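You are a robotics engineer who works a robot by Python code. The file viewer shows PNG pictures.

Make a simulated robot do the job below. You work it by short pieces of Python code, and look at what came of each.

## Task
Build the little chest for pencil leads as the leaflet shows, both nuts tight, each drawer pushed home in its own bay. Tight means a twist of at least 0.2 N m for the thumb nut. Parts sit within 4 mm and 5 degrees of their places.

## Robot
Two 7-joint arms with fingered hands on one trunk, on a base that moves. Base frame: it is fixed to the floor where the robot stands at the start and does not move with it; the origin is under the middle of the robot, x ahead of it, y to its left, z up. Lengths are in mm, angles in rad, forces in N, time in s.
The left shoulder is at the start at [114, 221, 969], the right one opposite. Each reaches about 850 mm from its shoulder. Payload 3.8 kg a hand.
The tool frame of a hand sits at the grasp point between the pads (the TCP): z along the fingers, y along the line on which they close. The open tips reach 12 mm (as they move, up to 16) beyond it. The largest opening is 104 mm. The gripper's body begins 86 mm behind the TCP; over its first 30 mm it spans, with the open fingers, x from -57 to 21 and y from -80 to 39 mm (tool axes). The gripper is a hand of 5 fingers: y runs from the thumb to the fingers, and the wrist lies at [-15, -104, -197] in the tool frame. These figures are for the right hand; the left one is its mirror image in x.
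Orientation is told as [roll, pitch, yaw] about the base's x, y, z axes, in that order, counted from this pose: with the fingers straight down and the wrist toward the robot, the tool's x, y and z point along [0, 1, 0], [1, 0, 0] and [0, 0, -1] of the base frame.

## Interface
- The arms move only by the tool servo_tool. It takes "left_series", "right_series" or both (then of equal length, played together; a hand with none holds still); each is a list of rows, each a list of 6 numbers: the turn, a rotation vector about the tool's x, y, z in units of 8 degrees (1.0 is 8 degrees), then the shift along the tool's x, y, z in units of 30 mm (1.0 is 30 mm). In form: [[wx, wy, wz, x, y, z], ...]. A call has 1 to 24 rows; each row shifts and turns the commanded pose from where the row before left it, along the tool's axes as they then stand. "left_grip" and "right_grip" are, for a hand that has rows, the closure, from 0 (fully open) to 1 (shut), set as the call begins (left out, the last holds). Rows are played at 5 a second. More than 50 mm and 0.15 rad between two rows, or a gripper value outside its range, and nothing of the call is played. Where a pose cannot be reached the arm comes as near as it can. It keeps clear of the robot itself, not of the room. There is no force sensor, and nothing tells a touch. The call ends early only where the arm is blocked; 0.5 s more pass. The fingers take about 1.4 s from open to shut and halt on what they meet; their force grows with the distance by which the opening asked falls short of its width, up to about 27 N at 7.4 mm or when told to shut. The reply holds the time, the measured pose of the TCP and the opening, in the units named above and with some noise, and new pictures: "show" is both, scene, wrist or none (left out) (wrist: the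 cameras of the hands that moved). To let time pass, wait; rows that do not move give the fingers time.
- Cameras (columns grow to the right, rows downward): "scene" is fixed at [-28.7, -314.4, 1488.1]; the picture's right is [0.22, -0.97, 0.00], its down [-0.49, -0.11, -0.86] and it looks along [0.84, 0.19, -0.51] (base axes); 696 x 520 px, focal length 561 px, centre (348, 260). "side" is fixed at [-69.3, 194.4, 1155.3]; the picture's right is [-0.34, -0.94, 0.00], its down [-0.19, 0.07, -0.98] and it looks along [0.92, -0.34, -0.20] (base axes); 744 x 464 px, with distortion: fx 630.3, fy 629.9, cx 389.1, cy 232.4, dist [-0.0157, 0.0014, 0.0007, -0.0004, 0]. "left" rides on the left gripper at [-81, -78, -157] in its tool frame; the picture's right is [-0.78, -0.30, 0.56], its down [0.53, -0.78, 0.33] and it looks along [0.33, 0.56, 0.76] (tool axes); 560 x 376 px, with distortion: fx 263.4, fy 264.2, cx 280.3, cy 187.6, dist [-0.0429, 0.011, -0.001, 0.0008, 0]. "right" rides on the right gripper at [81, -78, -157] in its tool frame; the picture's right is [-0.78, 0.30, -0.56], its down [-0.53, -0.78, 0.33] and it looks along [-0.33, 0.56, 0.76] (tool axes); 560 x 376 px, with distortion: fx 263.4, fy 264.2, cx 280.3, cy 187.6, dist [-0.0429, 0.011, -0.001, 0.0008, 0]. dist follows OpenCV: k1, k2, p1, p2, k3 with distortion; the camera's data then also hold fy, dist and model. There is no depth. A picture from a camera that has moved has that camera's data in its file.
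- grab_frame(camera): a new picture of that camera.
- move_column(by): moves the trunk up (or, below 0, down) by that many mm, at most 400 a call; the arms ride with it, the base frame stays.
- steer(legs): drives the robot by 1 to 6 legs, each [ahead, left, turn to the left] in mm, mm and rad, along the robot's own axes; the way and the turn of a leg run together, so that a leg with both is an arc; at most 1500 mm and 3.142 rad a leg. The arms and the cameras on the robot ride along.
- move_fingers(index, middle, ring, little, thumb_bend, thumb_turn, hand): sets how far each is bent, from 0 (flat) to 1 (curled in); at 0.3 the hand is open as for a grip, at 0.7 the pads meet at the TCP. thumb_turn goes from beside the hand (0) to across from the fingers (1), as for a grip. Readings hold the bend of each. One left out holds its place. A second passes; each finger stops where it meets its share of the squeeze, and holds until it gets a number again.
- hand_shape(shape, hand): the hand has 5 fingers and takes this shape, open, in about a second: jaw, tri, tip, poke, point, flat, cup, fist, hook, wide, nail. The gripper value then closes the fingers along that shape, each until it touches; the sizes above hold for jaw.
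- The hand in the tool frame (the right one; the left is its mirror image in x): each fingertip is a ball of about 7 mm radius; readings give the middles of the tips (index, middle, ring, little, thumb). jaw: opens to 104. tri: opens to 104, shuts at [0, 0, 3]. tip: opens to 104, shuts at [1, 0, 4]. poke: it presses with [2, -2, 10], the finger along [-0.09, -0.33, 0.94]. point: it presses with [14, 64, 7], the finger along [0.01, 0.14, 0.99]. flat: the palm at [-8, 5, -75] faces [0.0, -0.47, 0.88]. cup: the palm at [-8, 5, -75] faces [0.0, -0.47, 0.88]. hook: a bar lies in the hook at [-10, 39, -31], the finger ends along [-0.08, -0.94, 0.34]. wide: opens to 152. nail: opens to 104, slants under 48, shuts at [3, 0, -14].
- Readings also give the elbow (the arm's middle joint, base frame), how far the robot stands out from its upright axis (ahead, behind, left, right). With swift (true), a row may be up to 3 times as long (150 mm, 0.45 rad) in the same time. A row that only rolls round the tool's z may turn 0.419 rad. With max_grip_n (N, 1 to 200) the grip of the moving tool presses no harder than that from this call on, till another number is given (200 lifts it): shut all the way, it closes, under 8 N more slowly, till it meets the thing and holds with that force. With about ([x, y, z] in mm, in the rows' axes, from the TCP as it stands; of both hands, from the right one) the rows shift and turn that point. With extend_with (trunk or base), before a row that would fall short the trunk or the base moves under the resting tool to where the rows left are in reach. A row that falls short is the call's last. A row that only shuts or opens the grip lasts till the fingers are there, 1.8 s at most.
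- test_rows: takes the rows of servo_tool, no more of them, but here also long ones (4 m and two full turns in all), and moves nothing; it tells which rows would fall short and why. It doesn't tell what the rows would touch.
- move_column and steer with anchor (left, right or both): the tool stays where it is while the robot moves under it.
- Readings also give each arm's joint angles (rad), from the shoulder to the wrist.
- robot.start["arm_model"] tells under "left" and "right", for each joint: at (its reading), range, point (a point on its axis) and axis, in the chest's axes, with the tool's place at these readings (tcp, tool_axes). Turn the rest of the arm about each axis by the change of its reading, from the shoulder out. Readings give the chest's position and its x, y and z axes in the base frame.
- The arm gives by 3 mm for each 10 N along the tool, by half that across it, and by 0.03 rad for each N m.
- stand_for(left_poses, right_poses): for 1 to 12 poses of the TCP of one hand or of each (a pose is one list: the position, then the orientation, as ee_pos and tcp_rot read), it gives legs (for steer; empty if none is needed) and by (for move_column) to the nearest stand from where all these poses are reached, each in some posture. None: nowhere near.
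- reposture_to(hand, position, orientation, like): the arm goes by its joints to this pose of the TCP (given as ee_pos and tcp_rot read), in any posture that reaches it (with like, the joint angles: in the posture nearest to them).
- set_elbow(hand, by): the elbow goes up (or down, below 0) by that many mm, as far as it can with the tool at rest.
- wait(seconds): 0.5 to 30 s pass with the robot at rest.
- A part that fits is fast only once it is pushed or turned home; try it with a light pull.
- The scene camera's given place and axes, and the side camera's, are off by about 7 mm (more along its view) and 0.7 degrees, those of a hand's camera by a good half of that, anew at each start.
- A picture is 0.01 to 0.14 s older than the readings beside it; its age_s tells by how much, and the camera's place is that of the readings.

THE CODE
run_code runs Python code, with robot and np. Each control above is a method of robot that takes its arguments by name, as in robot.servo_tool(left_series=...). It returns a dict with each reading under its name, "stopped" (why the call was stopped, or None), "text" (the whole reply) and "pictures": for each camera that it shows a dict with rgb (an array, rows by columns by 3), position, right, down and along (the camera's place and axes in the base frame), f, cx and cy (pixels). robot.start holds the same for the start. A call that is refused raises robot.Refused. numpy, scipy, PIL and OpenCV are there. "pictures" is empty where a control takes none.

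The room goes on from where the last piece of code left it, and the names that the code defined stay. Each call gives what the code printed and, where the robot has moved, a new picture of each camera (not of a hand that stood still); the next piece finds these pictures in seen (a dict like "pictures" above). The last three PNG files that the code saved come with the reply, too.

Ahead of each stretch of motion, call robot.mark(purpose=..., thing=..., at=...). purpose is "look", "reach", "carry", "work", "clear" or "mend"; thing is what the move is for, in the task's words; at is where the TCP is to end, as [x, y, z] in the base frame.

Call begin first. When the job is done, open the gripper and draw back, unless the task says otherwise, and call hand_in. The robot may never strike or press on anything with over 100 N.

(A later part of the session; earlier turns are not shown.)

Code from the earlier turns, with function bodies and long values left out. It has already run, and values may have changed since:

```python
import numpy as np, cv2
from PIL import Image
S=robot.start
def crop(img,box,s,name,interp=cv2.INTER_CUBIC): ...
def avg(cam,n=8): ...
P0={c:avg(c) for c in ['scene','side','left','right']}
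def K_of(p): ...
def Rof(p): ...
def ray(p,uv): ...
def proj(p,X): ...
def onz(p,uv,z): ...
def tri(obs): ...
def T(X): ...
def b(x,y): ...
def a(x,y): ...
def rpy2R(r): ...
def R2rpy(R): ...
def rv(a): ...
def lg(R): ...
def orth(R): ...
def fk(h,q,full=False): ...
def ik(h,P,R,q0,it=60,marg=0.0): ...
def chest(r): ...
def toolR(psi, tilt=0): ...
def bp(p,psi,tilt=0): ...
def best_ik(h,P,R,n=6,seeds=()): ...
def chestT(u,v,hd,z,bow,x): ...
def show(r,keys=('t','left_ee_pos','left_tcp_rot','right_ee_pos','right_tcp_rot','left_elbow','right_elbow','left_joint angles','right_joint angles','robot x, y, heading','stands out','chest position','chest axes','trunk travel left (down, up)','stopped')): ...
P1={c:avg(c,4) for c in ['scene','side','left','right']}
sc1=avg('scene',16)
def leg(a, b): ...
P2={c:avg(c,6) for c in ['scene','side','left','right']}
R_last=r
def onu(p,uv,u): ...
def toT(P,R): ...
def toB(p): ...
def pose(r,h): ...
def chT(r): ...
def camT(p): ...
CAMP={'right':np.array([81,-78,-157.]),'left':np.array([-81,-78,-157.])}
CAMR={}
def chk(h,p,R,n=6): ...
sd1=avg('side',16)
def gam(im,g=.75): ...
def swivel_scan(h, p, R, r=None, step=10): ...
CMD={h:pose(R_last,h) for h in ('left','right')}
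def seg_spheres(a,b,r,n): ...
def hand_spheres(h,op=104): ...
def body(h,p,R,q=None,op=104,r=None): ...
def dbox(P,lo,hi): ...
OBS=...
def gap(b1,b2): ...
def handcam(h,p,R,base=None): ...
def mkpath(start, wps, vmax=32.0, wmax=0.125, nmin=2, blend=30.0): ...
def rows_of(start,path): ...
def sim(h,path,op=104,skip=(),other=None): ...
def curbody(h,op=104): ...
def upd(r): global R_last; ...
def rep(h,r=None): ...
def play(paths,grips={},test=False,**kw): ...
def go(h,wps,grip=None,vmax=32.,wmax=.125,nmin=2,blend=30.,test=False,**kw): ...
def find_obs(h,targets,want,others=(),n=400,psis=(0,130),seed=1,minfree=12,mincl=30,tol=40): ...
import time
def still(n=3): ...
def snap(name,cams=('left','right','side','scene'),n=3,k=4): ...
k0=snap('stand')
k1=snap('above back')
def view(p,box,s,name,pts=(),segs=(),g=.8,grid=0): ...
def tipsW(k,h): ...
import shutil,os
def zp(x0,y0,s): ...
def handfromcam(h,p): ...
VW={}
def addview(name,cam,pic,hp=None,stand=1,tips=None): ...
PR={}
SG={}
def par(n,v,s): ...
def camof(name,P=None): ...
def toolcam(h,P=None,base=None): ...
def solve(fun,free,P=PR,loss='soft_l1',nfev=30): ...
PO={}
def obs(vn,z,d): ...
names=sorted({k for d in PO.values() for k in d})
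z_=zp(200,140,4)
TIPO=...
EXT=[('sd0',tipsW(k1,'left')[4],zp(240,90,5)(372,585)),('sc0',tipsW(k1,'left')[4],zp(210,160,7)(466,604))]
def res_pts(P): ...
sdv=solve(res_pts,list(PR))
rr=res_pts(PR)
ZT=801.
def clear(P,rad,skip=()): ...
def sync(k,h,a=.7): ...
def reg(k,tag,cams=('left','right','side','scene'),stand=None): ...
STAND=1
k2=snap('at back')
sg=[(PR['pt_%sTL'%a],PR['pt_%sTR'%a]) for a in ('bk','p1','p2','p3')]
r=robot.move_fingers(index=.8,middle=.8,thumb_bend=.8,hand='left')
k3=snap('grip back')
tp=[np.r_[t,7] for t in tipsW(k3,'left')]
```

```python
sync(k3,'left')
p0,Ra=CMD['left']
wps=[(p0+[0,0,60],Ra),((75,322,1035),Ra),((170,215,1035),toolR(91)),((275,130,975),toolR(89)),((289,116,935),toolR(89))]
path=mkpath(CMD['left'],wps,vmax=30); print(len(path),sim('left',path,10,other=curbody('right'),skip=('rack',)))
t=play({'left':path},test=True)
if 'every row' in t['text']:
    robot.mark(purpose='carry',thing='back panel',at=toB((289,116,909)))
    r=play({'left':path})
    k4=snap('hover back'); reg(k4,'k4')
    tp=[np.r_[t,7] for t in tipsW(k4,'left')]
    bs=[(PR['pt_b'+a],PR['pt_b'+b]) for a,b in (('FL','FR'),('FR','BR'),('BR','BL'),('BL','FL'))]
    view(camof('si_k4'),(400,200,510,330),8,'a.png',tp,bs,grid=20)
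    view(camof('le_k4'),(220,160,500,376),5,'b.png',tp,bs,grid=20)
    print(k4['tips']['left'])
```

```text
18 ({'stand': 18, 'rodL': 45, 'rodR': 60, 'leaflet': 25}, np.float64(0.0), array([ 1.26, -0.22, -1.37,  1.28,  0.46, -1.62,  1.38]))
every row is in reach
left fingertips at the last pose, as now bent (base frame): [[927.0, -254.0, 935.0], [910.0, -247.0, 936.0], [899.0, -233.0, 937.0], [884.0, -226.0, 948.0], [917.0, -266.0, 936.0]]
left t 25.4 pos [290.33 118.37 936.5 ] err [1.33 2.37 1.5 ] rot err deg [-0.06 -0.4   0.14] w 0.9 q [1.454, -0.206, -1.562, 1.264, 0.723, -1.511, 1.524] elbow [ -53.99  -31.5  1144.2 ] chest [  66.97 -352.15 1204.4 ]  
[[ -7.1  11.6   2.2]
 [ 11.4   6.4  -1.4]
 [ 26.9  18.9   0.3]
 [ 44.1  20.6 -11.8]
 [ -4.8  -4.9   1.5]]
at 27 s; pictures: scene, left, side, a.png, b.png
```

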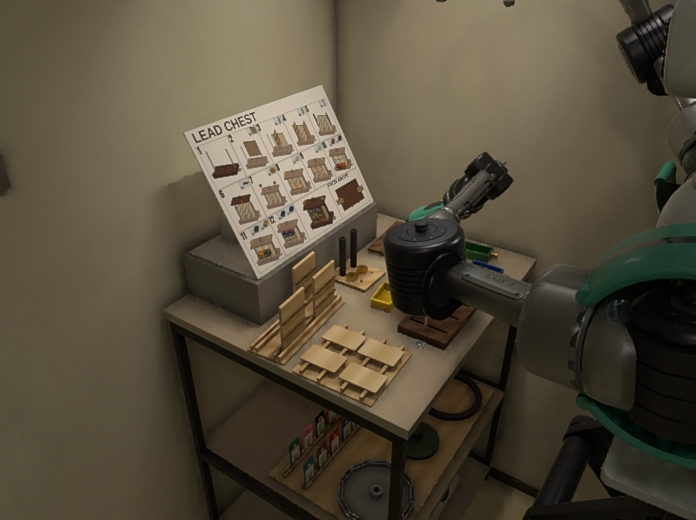

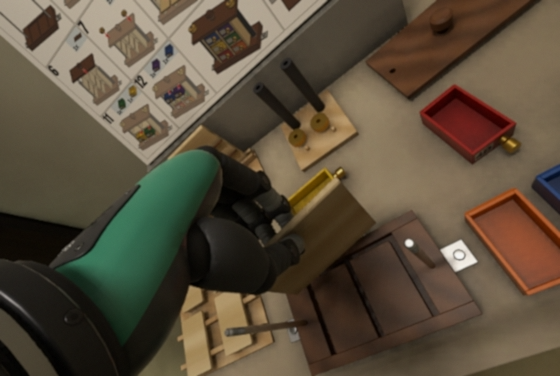

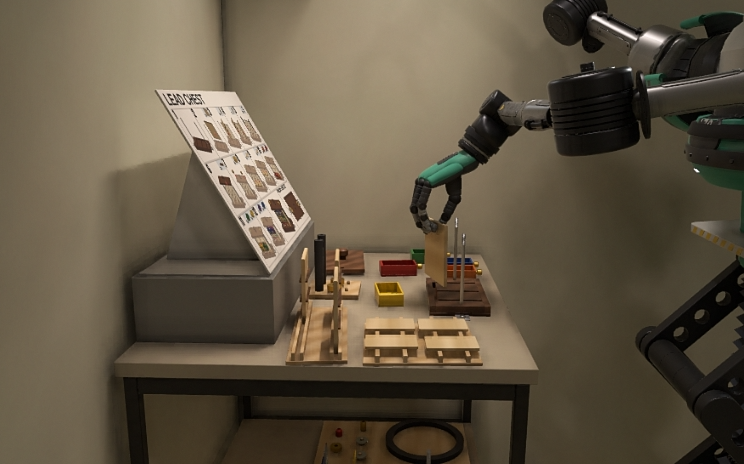

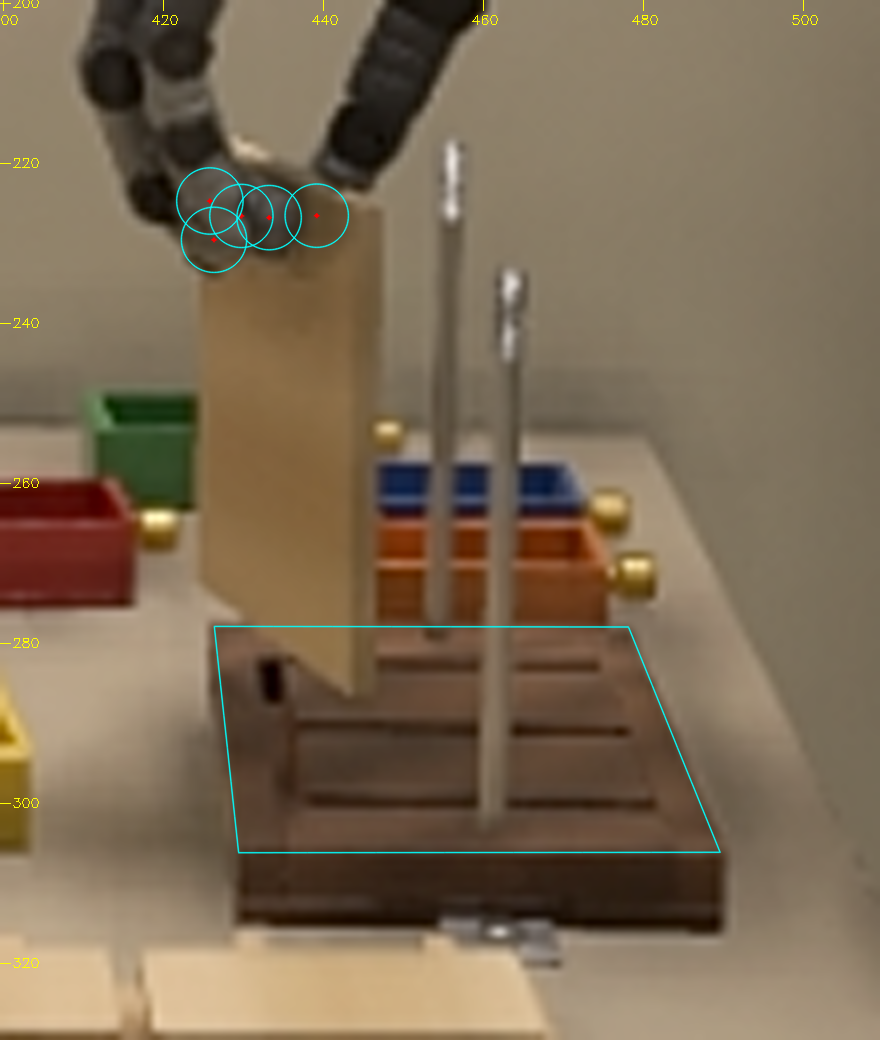

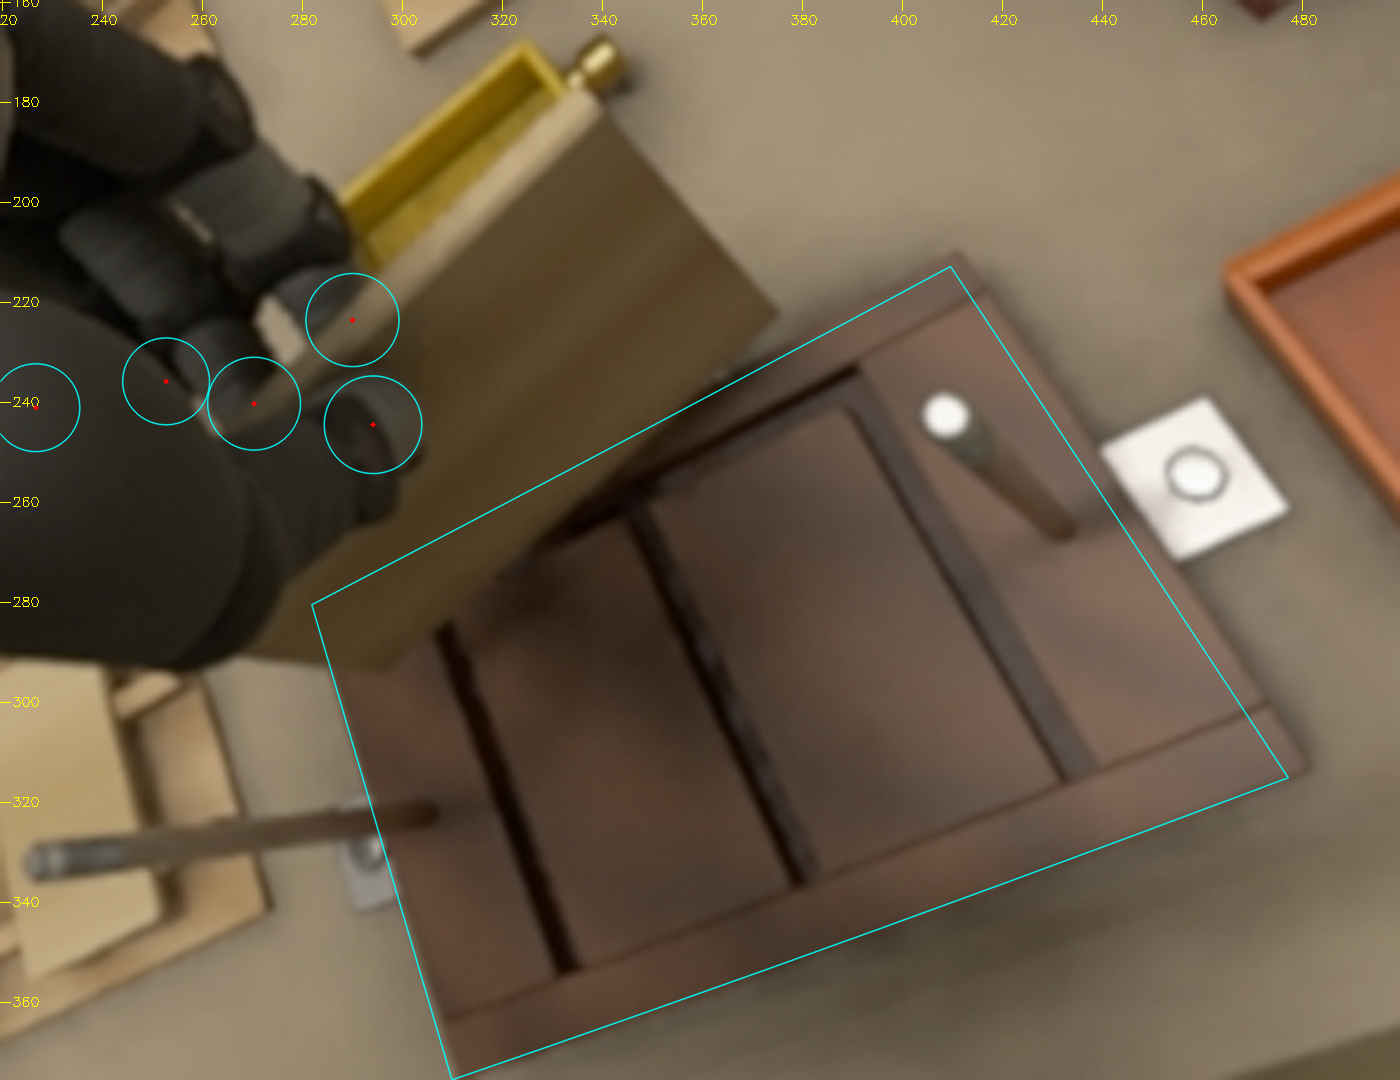

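```python
from scipy.ndimage import map_coordinates
def Rz(d): return rv([0,0,np.radians(d)])
def frame(x): return x[:3],Rz(x[5])@rv(np.radians([x[3],x[4],0]))   # u,v,z, tilt about own x, own y, yaw
def box_edges(lo,hi):
    c=np.array([lo,hi],float);E=[]
    for ax in range(3):
        o=[i for i in range(3) if i!=ax]
        for i in (0,1):
            for j in (0,1):
                a=np.zeros(3);a[o[0]]=c[i,o[0]];a[o[1]]=c[j,o[1]];b=a.copy();a[ax]=c[0,ax];b[ax]=c[1,ax];E.append((a,b))
    return E
def rect(x0,x1,y0,y1,z): 
    c=[(x0,y0,z),(x1,y0,z),(x1,y1,z),(x0,y1,z)]; return [(c[i],c[(i+1)%4]) for i in range(4)]
def baseF(P): b=P['base']; return np.array(b[:3]),Rz(b[3])
def o_base(P,cam=None):
    L,W,Hh=P['base_d']; gf,gb0,gb1,gx,gw,gd=P['groove']; h=gw/2
    E=rect(-L/2,L/2,-W/2,W/2,0)
    E+=[((-gx-h,gb1,0),(gx+h,gb1,0)),((-gx+h,gb0,0),(-h,gb0,0)),((h,gb0,0),(gx-h,gb0,0))]
    for c in (-gx,0,gx):
        for s in (-h,h): E.append(((c+s,gf,0),(c+s,gb0,0)))
        E.append(((c-h,gf,0),(c+h,gf,0)))
    E+=[((x,y,0),(x,y,-Hh)) for x in (-L/2,L/2) for y in (-W/2,W/2)]
    return baseF(P),np.array(E,float),[((-L/2,-W/2,-Hh),(L/2,W/2,0))]
def cyl_edges(F,x,y,z0,z1,rad,cam):
    c=F[1].T@(cam['position']-F[0]); d=np.array([x-c[0],y-c[1],0.]); D=np.linalg.norm(d); d/=D; n=np.array([-d[1],d[0],0]); s=min(rad/D,.99); E=[]
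    for sg in (-1,1):
        o=np.array([x,y,0])+rad*(sg*n*np.sqrt(1-s*s)-d*s); E.append((o+[0,0,z0],o+[0,0,z1]))
    return E
def o_rods(P,cam):
    x,y,top,rad=P['rods']; F=baseF(P)
    E=cyl_edges(F,-x,y,5,top-4,rad,cam)+cyl_edges(F,x,y,5,top-4,rad,cam); s=rad*.72
    return F,np.array(E),[((c-s,y-s,0),(c+s,y+s,top)) for c in (-x,x)]
def mk_panel(pose_,dim,cleats=()):
    # frame: origin at the middle of the bottom edge, x along the width, y through the thickness
    def f(P,cam=None):
        w,t,hh=P[dim]; lo,hi=(-w/2,-t/2,0),(w/2,t/2,hh); sol=[(lo,hi)]; E=box_edges(lo,hi)
        for s in cleats:
            z1,z2,ch,cd,ci=P['cleat']
            for z in (z1,z2):
                b=((-w/2+ci,min(s*t/2,s*(t/2+cd)),z-ch),(w/2-ci,max(s*t/2,s*(t/2+cd)),z)); sol.append(b)
        return (pose_(P) if callable(pose_) else frame(P[pose_])),np.array(E),sol
    return f
def finger_spheres(h,tips):
    s=[];sx=1 if h=='right' else -1
    for i in range(4):
        t=tips[i]; m=np.array([sx*(8,-10,-28,-45)[i],36,(-85,-88,-85,-80)[i]]); d=t-m; D=np.linalg.norm(d); n=np.array([0,d[2],-d[1]]); n/=np.linalg.norm(n); Lf=(99,104,98,82)[i]; bow=np.sqrt(max(Lf**2-D**2,0))*.43
        for a in np.linspace(0,1,14): s.append(np.r_[m+d*a+n*bow*np.sin(np.pi*a**1.15),7.5+2*(1-a)])
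    t=tips[4]; m=np.array([0,-27,-92.]); d=t-m; D=np.linalg.norm(d); n=np.array([0,-d[2],d[1]]); n/=np.linalg.norm(n); bow=np.sqrt(max(104**2-D**2,0))*.33
    for a in np.linspace(0,1,14): s.append(np.r_[m+d*a+n*bow*np.sin(np.pi*a),8+8*(1-a)])
    for x in (3,-20,-42):
        for a in np.linspace(0,1,5): s.append([sx*x,30-75*a,-88-45*a,20])
    s+=[[-15*sx,-71,-153,45],[-15*sx,-104,-197,55]]
    return np.array(s,float)
def ksph(k,own=None):
    out=[]
    for h in ('left','right'):
        s=finger_spheres(h,k['tips'][h]); p,R=k['pose'][h]
        if h!=own:
            sx=1 if h=='right' else -1; s=np.r_[s,[[88*sx,-88,-170,28],[50*sx,-80,-160,16],[20*sx,-75,-155,16]]]
            s=np.c_[p+s[:,:3]@R.T,s[:,3]]
            c0,Rc=chT(k['r']); ps=c0+fk(h,k['r'][h+'_joint angles'],True)[2]@Rc.T
            ex=seg_spheres(ps[3],ps[5],36,12)+[(ps[3],72)]+seg_spheres(ps[1],ps[3],55,6)
            out.append(np.r_[s,[np.r_[a,b] for a,b in ex]])
        else: s=s[:-2]; out.append(np.c_[p+s[:,:3]@R.T,s[:,3]])
    return np.concatenate(out)
def occluded(X,c,solids,sph,eps=.35,marg=1.5):
    oc=np.zeros(len(X),bool)
    for (p,R),boxes in solids:
        a=(X-p)@R; d=(c-p)@R-a; d=np.where(np.abs(d)<1e-9,1e-9,d)
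        for lo,hi in boxes:
            t0=(np.array(lo)+eps-a)/d; t1=(np.array(hi)-eps-a)/d
            tn=np.minimum(t0,t1).max(1); tf=np.maximum(t0,t1).min(1); oc|=(tn<tf)&(tf>0)&(tn<1)
    if sph is not None and len(sph):
        d=X-c; D=np.linalg.norm(d,axis=1); d/=D[:,None]; s=sph[:,:3]-c; t=d@s.T; d2=(s**2).sum(1)-t**2
        oc|=((d2<(sph[:,3]+marg)**2)&(t>0)&(t<D[:,None]+2)).any(1)
    return oc
OBJ={}
def world_edges(name,P,cam):
    (p,R),E,sol=OBJ[name](P,cam); return p+E@R.T,((p,R),sol)
def detect(vn,objs,occ=(),rng_=3.,P=None,step=2.5,ming=2.0,skip={},nb=2.2):
    P=P or PR; cam=camof(vn,P); v=VW[vn]; img=v.setdefault('f',cv2.GaussianBlur(v['pic']['rgb'].astype(np.float32),(0,0),.6)); Hh,Ww=img.shape[:2]
    W_={n:world_edges(n,P,cam) for n in list(objs)+list(occ)}; solids=[w[1] for w in W_.values()]; out=[]; allv=[]
    for n in W_:
        for ei,(a,b) in enumerate(W_[n][0]):
            if min((a-cam['position'])@cam['along'],(b-cam['position'])@cam['along'])<25: continue
            ln=np.linalg.norm(b-a)*cam['f']/np.linalg.norm((a+b)/2-cam['position'])*np.linalg.norm(np.cross((b-a)/np.linalg.norm(b-a),(a+b-2*cam['position'])/np.linalg.norm(a+b-2*cam['position'])))
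            if ln<4.5: continue
            m=max(int((ln-4)/step),1); t=(2+(np.arange(m)+.5)*(ln-4)/m)/ln; X=a+t[:,None]*(b-a)
            ok=~occluded(X,cam['position'],solids,v.get('sph'))
            for sgn in (-1,1): ok&=~occluded(X+sgn*(b-a)*1.8/ln,cam['position'],solids,v.get('sph'))
            Xc=(X-cam['position'])@cam['Rc'].T; ok&=np.hypot(Xc[:,0],Xc[:,1])<1.5*Xc[:,2]
            uv=proj(cam,X); tg=proj(cam,X+(b-a)*1e-3)-uv; tg/=np.linalg.norm(tg,axis=1)[:,None]
            ok&=(uv>5).all(1)&(uv[:,0]<Ww-6)&(uv[:,1]<Hh-6)
            if ok.any(): allv.append((n,ei,uv[ok],tg[ok],X[ok]))
    for ii,(n,ei,uv,tg,X) in enumerate(allv):
        if n not in objs or ei in skip.get(n,()): continue
        nr=np.c_[-tg[:,1],tg[:,0]]; oth=[a for jj,a in enumerate(allv) if jj!=ii]; dn=np.full(len(uv),99.)
        if oth:
            ou=np.concatenate([a[2] for a in oth]); dd=ou[None]-uv[:,None]; al=np.abs((dd*tg[:,None]).sum(2)); ac=np.abs((dd*nr[:,None]).sum(2)); dn=np.where(al<1.6,ac,99).min(1)
        s=np.arange(-rng_-1,rng_+1.01,.25); pr=0
        for o in (-1.2,0,1.2):
            G=uv[:,None]+s[None,:,None]*nr[:,None]+o*tg[:,None]
            pr=pr+np.stack([map_coordinates(img[...,c],[G[...,1],G[...,0]],order=1,mode='nearest') for c in range(3)],-1)/3
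        g=np.linalg.norm(pr[:,4:]-pr[:,:-4],axis=2)/1.73; g=(g[:,:-2]+2*g[:,1:-1]+g[:,2:])/4; ss=s[3:-3]
        lim=np.minimum(rng_,np.maximum(dn*.55,.8)) if rng_<=3 else np.full(len(uv),rng_)
        pk=np.zeros_like(g,bool); pk[:,1:-1]=(g[:,1:-1]>=g[:,:-2])&(g[:,1:-1]>g[:,2:]); sc_=np.where(pk&(np.abs(ss)[None]<=lim[:,None]),g*np.exp(-.5*(ss/rng_/.8)**2),0)
        j=sc_.argmax(1).clip(1,len(ss)-2); I=np.arange(len(j)); gm=g[I,j]; den=g[I,j-1]-2*gm+g[I,j+1]; off=ss[j]+.25*np.clip(.5*(g[I,j-1]-g[I,j+1])/np.where(den==0,-1,den),-1,1)
        ok=(sc_.max(1)>0)&(gm>ming)&(dn>nb)
        if ok.any():
            m_=uv[ok]+off[ok,None]*nr[ok]; K,dc=K_of(cam); un=cv2.undistortPoints(m_[:,None],K,dc)[:,0]
            out.append(dict(o=n,e=ei,uv=m_,n=np.c_[un,np.ones(len(un))],sig=(.3+2./gm[ok]+np.where(dn[ok]<3.5,.3,0))*max(1,np.sqrt(ok.sum()/8)),off=off[ok]))
    return out
def pack(det):
    by={}
    for d in det: by.setdefault(d['o'],[]).append(d)
    return {o:(np.concatenate([np.full(len(d['n']),d['e']) for d in ds]),np.concatenate([d['n'] for d in ds]),np.concatenate([d['sig'] for d in ds])) for o,ds in by.items()}
def res_edges(P,DET):
    out=[]
    for vn,pk in DET.items():
        cam=camof(vn,P)
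        for o,(e,n,sig) in pk.items():
            E=(world_edges(o,P,cam)[0]-cam['position'])@cam['Rc'].T; N=np.cross(E[:,0],E[:,1]); N/=np.hypot(N[:,0],N[:,1])[:,None]
            out.append((N[e]*n).sum(1)*cam['f']/sig)
    return np.concatenate(out) if out else np.zeros(0)
LASTDET={}
def fit(spec,free,rngs=(4,2.5,1.5),extra=None,quiet=False,**kw):
    for rg in rngs:
        DET={}
        for vn,sp in spec.items():
            LASTDET[vn]=detect(vn,sp[0],sp[1] if len(sp)>1 else (),rg,skip=sp[2] if len(sp)>2 else {},**kw); DET[vn]=pack(LASTDET[vn])
        f=(lambda P:np.r_[res_edges(P,DET),extra(P)]) if extra else (lambda P:res_edges(P,DET))
        sd_=solve(f,free,nfev=6)
    if not quiet:
        for n in free: print(n,PR[n],'+-',sd_[n])
        for vn in spec: r_=res_edges(PR,{vn:DET[vn]}); print('  ',vn,len(r_),round(float(np.sqrt(np.mean(r_**2))),2) if len(r_) else '',end='')
        print()
    return sd_
def ov(vn,objs,box,s,name,det=True,pts=(),g=.7,lines=True):
    cam=camof(vn); x0,y0=box[:2]
    if box[0] is None:
        uv=np.concatenate([proj(cam,world_edges(o,PR,cam)[0].reshape(-1,3)) for o in objs]); Hh,Ww=cam['rgb'].shape[:2]
        box=(int(max(uv[:,0].min()-12,0)),int(max(uv[:,1].min()-12,0)),int(min(uv[:,0].max()+12,Ww)),int(min(uv[:,1].max()+12,Hh))); x0,y0=box[:2]; s=max(2,min(12,int(1150/max(box[2]-x0,box[3]-y0))))
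    im=view(cam,box,s,None,pts,g=g,grid=20); f=lambda uv:(np.array(uv)-[x0,y0]+.5)*s-.5
    W_={n:world_edges(n,PR,cam) for n in objs}; solids=[w[1] for w in W_.values()]
    for n in (objs if lines else ()):
        for a,b in W_[n][0]:
            X=np.linspace(a,b,max(int(np.linalg.norm(b-a)/1.5),2)); ok=~occluded(X,cam['position'],solids,VW[vn].get('sph'))&((X-cam['position'])@cam['along']>25); uv=f(proj(cam,X))
            for i in range(0,len(X)-1,2):
                if ok[i] and ok[i+1] and np.abs(uv[i]).max()<5000: cv2.line(im,tuple(np.round(uv[i]*16).astype(int)),tuple(np.round(uv[i+1]*16).astype(int)),(0,255,255),1,cv2.LINE_AA,4)
    if det:
        for d in LASTDET.get(vn,()):
            for u_ in f(d['uv']): cv2.circle(im,tuple(np.round(u_*16).astype(int)),24,(255,40,40),-1,cv2.LINE_AA,4)
    if name: Image.fromarray(im).save(name)
    return im
def reg(k,tag,cams=('left','right','side','scene'),stand=None):
    for c in cams:
        if c not in k: continue
        n=c[:2]+'_'+tag
        if c in ('left','right'):
            addview(n,c,k[c],k['pose'][c],stand or STAND,k['tips'][c]); par('hp_'+n,np.zeros(6),[.5,.5,.5,.1,.1,.1])
        else: addview(n,c,k[c])
        VW[n]['sph']=ksph(k,c)
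for k_,tg_ in ((k1,'k1'),(k2,'k2'),(k3,'k3'),(k4,'k4')): reg(k_,tg_)
z_=zp(220,160,5); lc=camof('le_k4')
for nm,uv in dict(BR=(958,250),FR=(1310,770),gBR=(857,366),gR_f1=(1098,770),gR_f0=(1063,783),gC_f1=(820,878),gC_f0=(795,887),gL_f1=(580,968),gL_f0=(558,974),iBR=(840,405),rodR=(1062,528),rodL=(425,813)).items(): print(nm,Rz(1.07)@(onz(lc,z_(*uv),818.3)-[289.3,81,818.3]))
z2=zp(400,200,8); sc_=camof('si_k4')
print('panel TR',tri([(lc,z_(592,100)),(sc_,z2(240,143))]),'BR',tri([(lc,z_(778,313)),(sc_,z2(222,580))]),'BL',tri([(lc,z_(388,671)),(sc_,z2(376,700))]))
```

```text
BR [85.29 51.64  0.  ]
FR [ 85.91 -49.85   0.  ]
gBR [56.81 40.57  0.  ]
gR_f1 [ 57.43 -39.3    0.  ]
gR_f0 [ 51.26 -39.21   0.  ]
gC_f1 [  4.84 -39.47   0.  ]
gC_f0 [ -0.22 -39.4    0.  ]
gL_f1 [-47.2  -39.53   0.  ]
gL_f0 [-52.19 -39.2    0.  ]
iBR [50.03 35.23  0.  ]
rodR [73.56 -2.41  0.  ]
rodL [-69.51  -2.57   0.  ]
panel TR (array([346.22, 129.82, 942.8 ]), [3.1, 3.1]) BR (array([340.96, 130.19, 838.61]), [0.9, 0.9]) BL (array([235.17, 103.23, 842.09]), [1.0, 1.0])
at 27 s; pictures: none, as the robot has not moved
```

```python
par('base',[291.3,81.5,818.3,-1.07],[5,5,3,2]); par('base_d',[167,101,17],[4,4,2]); par('groove',[-39.5,34.5,40.3,52,5.8,6],[3,3,3,3,1,1]); par('rods',[71.5,-2.5,121,3],[3,3,1,.5])
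par('bk_d',[109,5,106],[3,1,4]); par('sd_d',[73,5,106],[3,1,4]); par('cleat',[38,72,3,3,0],[4,4,1,1,2])
OBJ['base']=o_base; OBJ['rods']=o_rods
def inhand(name,view_or_pose):
    def f(P):
        if isinstance(view_or_pose,str):
            p,R=VW[view_or_pose]['hp']; e=P['hp_'+view_or_pose]; p=p+e[:3]; R=rv(np.radians(e[3:]))@R
        else: p,R=view_or_pose
        a,Rr=frame(P[name]); return p+R@a,R@Rr
    return f
par('bk4',[288,116.8,840.3,0,0,14.5],[10,10,5,5,5,5]); OBJ['bk4']=mk_panel('bk4','bk_d')
for n_,a_ in (('bk0','bk'),('p1','p1'),('p2','p2'),('p3','p3')):
    A_,B_=PR['pt_%sTL'%a_],PR['pt_%sTR'%a_]; m_=(A_+B_)/2
    par(n_,[m_[0],m_[1],807,0,0,np.degrees(np.arctan2(*(B_-A_)[1::-1]))],[4,4,1,1,.1,2]); OBJ[n_]=mk_panel(n_,'bk_d' if a_=='bk' else 'sd_d',() if a_=='bk' else (-1,1) if a_=='p3' else (-1,))
# rack rails hide the panels' feet
def o_rack(P,cam=None): return (np.array([115,305,801.]),Rz(3.8)),np.zeros((0,2,3)),[((-112,-34,0),(108,-20,18)),((-112,20,0),(108,34,18))]
OBJ['rack']=o_rack
z2=zp(400,200,8)
obs('le_k4',zp(220,160,5),{'bBR':(958,250),'bFR':(1310,770),'rodR':(945,414),'rodL':(40,862),'sl1':(203,-362),'sl2':(333,-487)}); [PO['le_k4'].pop(k) for k in ('sl1','sl2')]
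obs('le_k2',zp(200,140,5),{'lfBL':(452,192),'bkTR':(724,279),'p3TL':(886,186),'p1TL':(265,987),'p1TR':(754,757),'p2TL':(1046,608)})
TIPO+=[('left',k2['tips']['left'][4],zp(200,140,5)(481,629))]
EXT+=[('sd0',tipsW(k2,'left')[4],zp(240,190,8)(586,720))]
free=[n for n in PR if n.startswith(('cam_','stand','pt_'))]+['hp_'+v for v in PO if 'hp_'+v in PR]
sdv=solve(res_pts,free)
for n in free[:5]+['pt_bBR','pt_bFR','pt_bFL','pt_bBL','pt_rodL','pt_rodR','pt_bkTR']: print(n,PR[n],sdv[n])
cs=np.array([PR['pt_b'+a] for a in ('FL','FR','BR','BL')]); PR['base'][:3]=cs.mean(0)
spec={'le_k4':(['base','rods','bk4'],),'si_k4':(['base','rods','bk4'],),'sd0':(['base','rods'],),'sc0':(['base','rods'],),'rk0':(['base'],['rods'])}
fit(spec,['base','base_d','groove','rods','bk4','bk_d'])
ov('le_k4',['base','rods','bk4'],(220,160,500,376),5,'a.png'); ov('si_k4',['base','rods','bk4'],(400,200,510,330),8,'b.png'); ov('sc0',['base','rods'],(None,0),0,'c.png');
```

```text
cam_scene [ 3.34 -0.67  1.02  0.48 -0.18  0.03] [2.42 2.98 3.24 0.2  0.16 0.14]
cam_side [-3.2  -3.87  2.08  0.37 -0.08  0.54] [1.89 2.26 3.02 0.19 0.13 0.16]
cam_left [-1.42  2.02 -4.87  0.11  0.42  0.21] [0.61 0.6  0.75 0.13 0.12 0.13]
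cam_right [ 2.6   1.78 -1.43  0.1   0.17 -0.35] [2.02 1.77 1.44 0.16 0.16 0.16]
stand0 [-1.6  -1.92 -0.06] [1.29 1.07 0.13]
pt_bBR [375.01 130.71 817.62] [0.82 0.77 1.32]
pt_bFR [374.14  29.92 818.17] [0.85 0.75 1.38]
pt_bFL [207.68  32.64 818.1 ] [1.16 0.79 1.19]
pt_bBL [209.4  132.97 816.18] [1.11 0.75 1.14]
pt_rodL [221.15  78.82 938.53] [0.89 0.58 0.81]
pt_rodR [362.57  77.48 938.93] [0.7  0.7  1.24]
pt_bkTR [122.05 332.39 912.75] [0.55 0.49 0.72]
base [291.11  81.82 818.16  -0.59] +- [0.06 0.09 0.1  0.06]
base_d [168.18 102.65  17.  ] +- [0.21 0.17 2.  ]
groove [-40.74  34.33  40.85  52.12   6.72   6.  ] +- [0.25 0.18 0.17 0.08 0.14 1.  ]
rods [ 71.2  -3.3 121.    2.8] +- [0.11 0.12 1.   0.06]
bk4 [287.35 120.07 840.21   0.23   3.21  14.65] +- [0.27 0.17 0.36 0.18 0.18 0.21]
bk_d [109.72   5.85 104.3 ] +- [0.49 0.16 0.54]
   le_k4 477 0.43   si_k4 203 0.52   sd0 149 0.66   sc0 149 0.68   rk0 138 0.96
at 27 s; pictures: a.png, b.png, c.png
```

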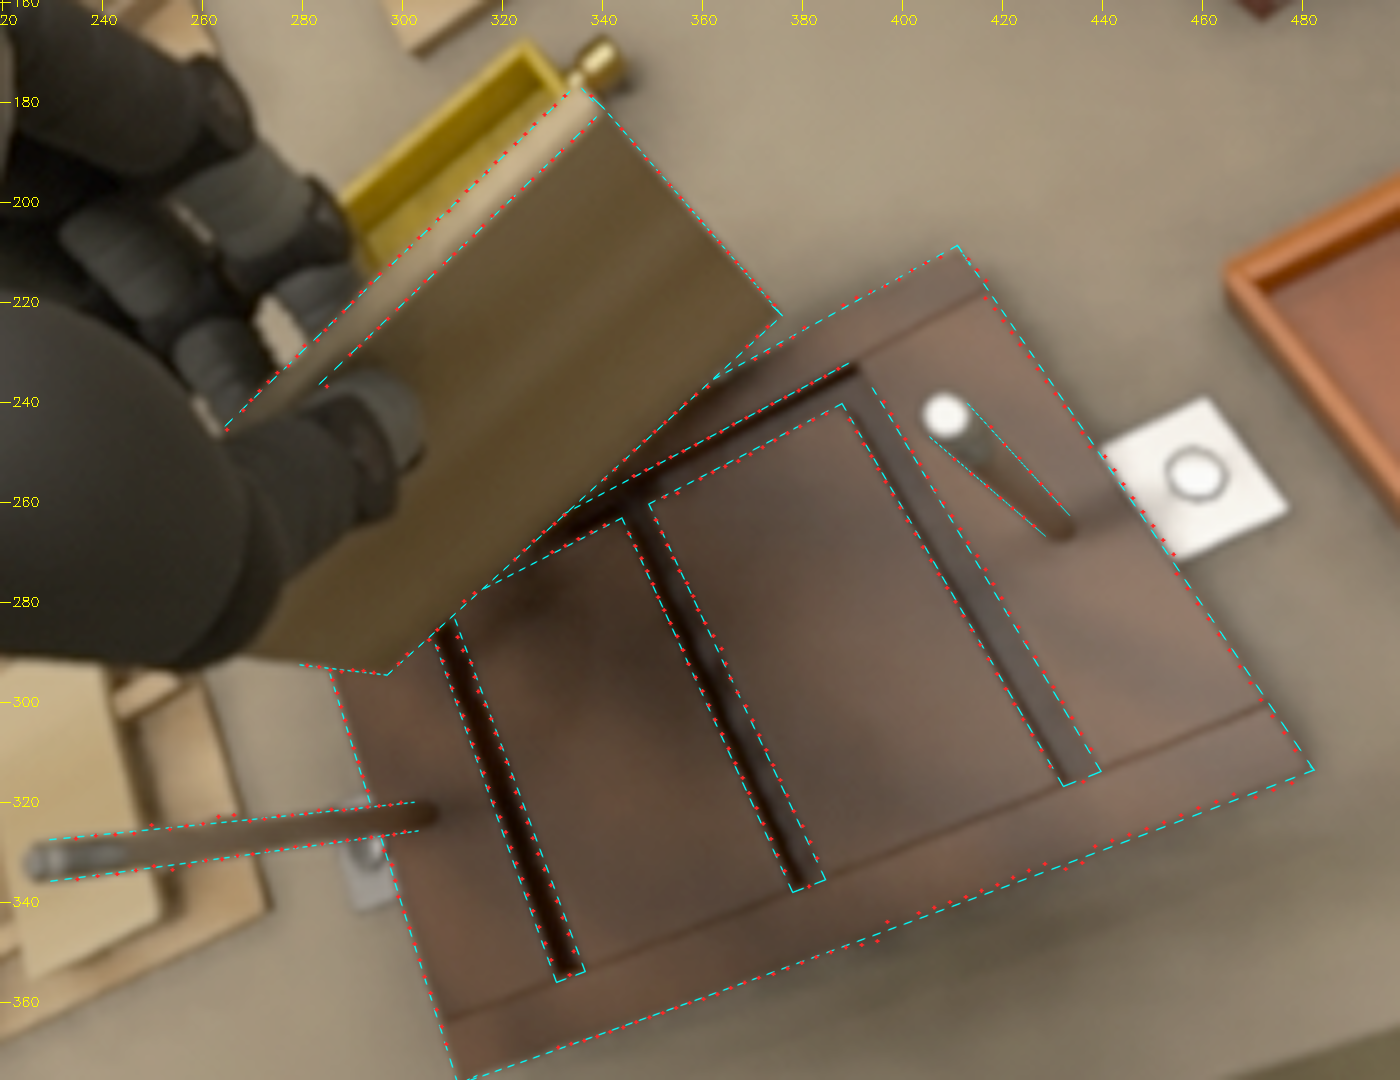

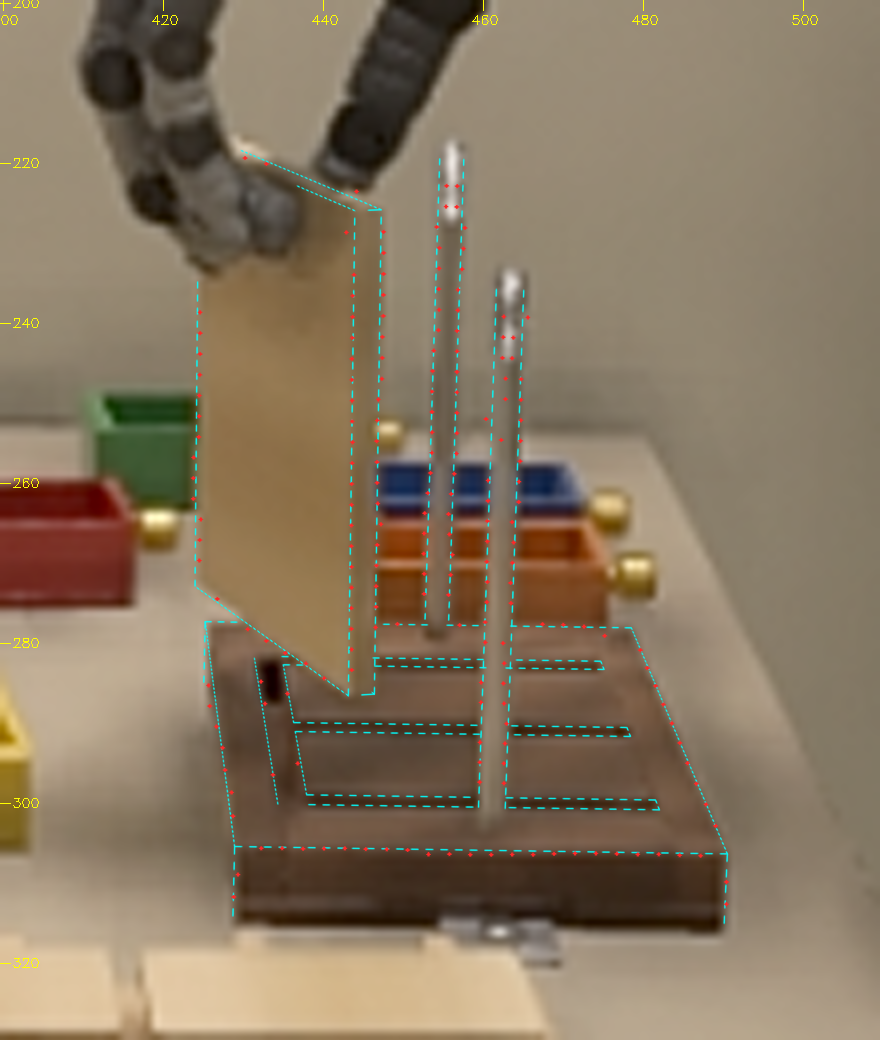

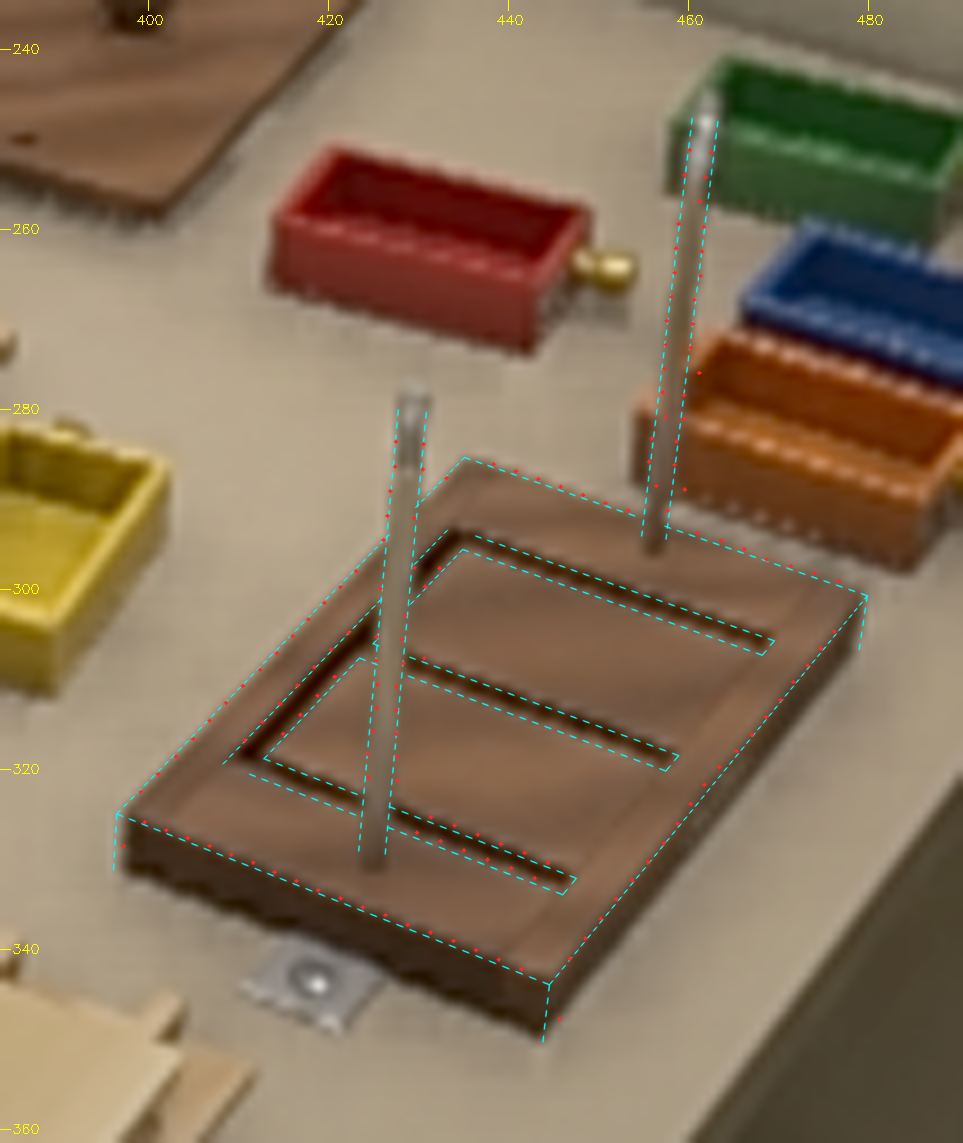

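```python
def mk_panel(pose_,dim,cleats=()):
    def f(P,cam=None):
        w,t,hh=P[dim]; lo,hi=(-w/2,-t/2,0),(w/2,t/2,hh); sol=[(lo,hi)]; E=box_edges(lo,hi)
        for s in cleats:
            z1,z2,ch,cd,ci=P['cleat']
            for z in (hh-z1,hh-z2):
                b=((-w/2+ci,min(s*t/2,s*(t/2+cd)),z-ch),(w/2-ci,max(s*t/2,s*(t/2+cd)),z)); sol.append(b)
                E+=[((-w/2+ci,s*t/2,z),(w/2-ci,s*t/2,z)),((-w/2+ci,s*(t/2+cd),z-ch),(w/2-ci,s*(t/2+cd),z-ch))]
        return (pose_(P) if callable(pose_) else frame(P[pose_])),np.array(E),sol
    return f
par('cleat',[32,62,3,3,0],[4,4,1,1,.01])
for n_,a_ in (('bk0','bk'),('p1','p1'),('p2','p2'),('p3','p3')):
    A_,B_=PR['pt_%sTL'%a_],PR['pt_%sTR'%a_]; m_=(A_+B_)/2
    par(n_,[m_[0],m_[1],808,0,0,np.degrees(np.arctan2(*(B_-A_)[1::-1]))],[4,4,2,1,.05,2]); OBJ[n_]=mk_panel(n_,'bk_d' if a_=='bk' else 'sd_d',() if a_=='bk' else (-1,1) if a_=='p3' else (-1,))
par('bk_d',[109.5,5.5,105],[3,1,4]); par('sd_d',[73.5,5.5,105],[3,1,4])
RK=['bk0','p1','p2','p3']
spec={'le_k4':(['base','rods','bk4'],),'si_k4':(['base','rods','bk4'],),'sd0':(['base','rods']+RK,['rack']),'sc0':(['base','rods']+RK,['rack']),'rk0':(['base']+RK,['rods','rack']),'le_k1':(RK,['rack']),'le_k2':(RK,['rack']),'lk0':(RK,['rack'])}
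def tie(P): return np.r_[[(P[n][2]-P['p1'][2])/.1 for n in ('bk0','p2','p3')],(P['bk_d'][1:]-P['sd_d'][1:])/.1]
t0=time.time()
fit(spec,RK+['sd_d','bk_d','cleat'],rngs=(3,2),extra=tie,quiet=True)
free=[n for n in PR if n.startswith(('cam_','stand','pt_'))]+['hp_'+v for v in set(PO)|set(spec) if 'hp_'+v in PR]+['base','base_d','groove','rods','bk4','bk_d','sd_d','cleat']+RK
sd_=fit(spec,free,rngs=(2.5,1.5),extra=lambda P:np.r_[tie(P),res_pts(P)*.7],quiet=True)
for n in free:
    if not n.startswith('pt_'): print(n,PR[n],'+-',sd_[n])
print(time.time()-t0)
ov('le_k2',RK,(230,80,560,376),4,'a.png'); ov('le_k4',['base','rods','bk4'],(220,160,500,376),5,'b.png'); ov('sd0',RK,(None,0),0,'c.png');
```

```text
cam_scene [ 2.29 -2.17 -2.3   0.3  -0.17 -0.17] +- [2.02 2.5  2.31 0.13 0.14 0.1 ]
cam_side [-1.4  -3.04  3.66  0.47 -0.13  0.54] +- [1.69 1.85 1.56 0.09 0.11 0.1 ]
cam_left [-1.03  2.76 -5.2   0.24  0.22  0.17] +- [0.55 0.56 0.69 0.11 0.09 0.1 ]
cam_right [ 3.11  0.26  1.36 -0.01  0.   -0.33] +- [2.01 1.84 1.29 0.16 0.16 0.15]
stand0 [-0.15 -0.92 -0.15] +- [1.36 1.11 0.15]
hp_lP1 [-0.14 -0.07 -0.03  0.01  0.01  0.05] +- [0.57 0.56 0.58 0.09 0.09 0.1 ]
hp_rk0 [-0.16  0.12 -0.01  0.07  0.01 -0.  ] +- [0.58 0.58 0.57 0.1  0.1  0.1 ]
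hp_lk0 [ 0.02 -0.04 -0.2  -0.   -0.02  0.04] +- [0.55 0.55 0.57 0.09 0.08 0.09]
hp_rP0 [-0.09 -0.07 -0.04 -0.03  0.05 -0.03] +- [0.58 0.58 0.58 0.1  0.1  0.1 ]
hp_le_k1 [ 0.07  0.16  0.17  0.03 -0.01 -0.09] +- [0.32 0.29 0.38 0.08 0.09 0.06]
hp_lk1 [ 0.2   0.34  0.02  0.02 -0.02  0.  ] +- [0.38 0.37 0.54 0.12 0.11 0.11]
hp_lP0 [ 0.23  0.13  0.28  0.04 -0.07  0.01] +- [0.56 0.55 0.55 0.1  0.1  0.1 ]
hp_le_k2 [-0.09 -0.32 -0.26 -0.13 -0.01  0.03] +- [0.32 0.31 0.35 0.08 0.08 0.06]
hp_le_k4 [-0.06 -0.05  0.12  0.02  0.02  0.03] +- [0.44 0.43 0.43 0.08 0.09 0.08]
base [291.51  81.63 817.91  -0.63] +- [0.63 0.59 0.67 0.13]
base_d [168.17 102.77  17.  ] +- [0.35 0.23 2.  ]
groove [-40.9   34.32  40.88  52.17   6.78   6.  ] +- [0.27 0.2  0.19 0.13 0.14 1.  ]
rods [ 71.19  -3.3  121.     2.79] +- [0.21 0.17 1.   0.06]
bk4 [287.65 119.83 840.21   0.12   3.07  14.52] +- [0.65 0.58 0.68 0.19 0.2  0.21]
bk_d [110.05   5.7  104.74] +- [0.36 0.08 0.49]
sd_d [ 74.49   5.52 104.73] +- [0.21 0.05 0.49]
cleat [33.89 65.75  3.73  3.67 -0.  ] +- [0.33 0.52 0.42 0.1  0.01]
bk0 [ 66.56 328.21 807.49  -0.04   0.     3.79] +- [0.54 0.54 0.67 0.2  0.05 0.15]
p1 [ 64.94 276.17 807.49   0.14   0.     3.96] +- [0.53 0.5  0.67 0.13 0.05 0.15]
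p2 [175.01 284.   807.44   0.27   0.01   3.9 ] +- [0.55 0.51 0.67 0.14 0.05 0.14]
p3 [181.36 337.2  807.5    0.55   0.     3.98] +- [0.57 0.56 0.67 0.19 0.05 0.16]
21.247151374816895
at 27 s; pictures: a.png, b.png, c.png
```

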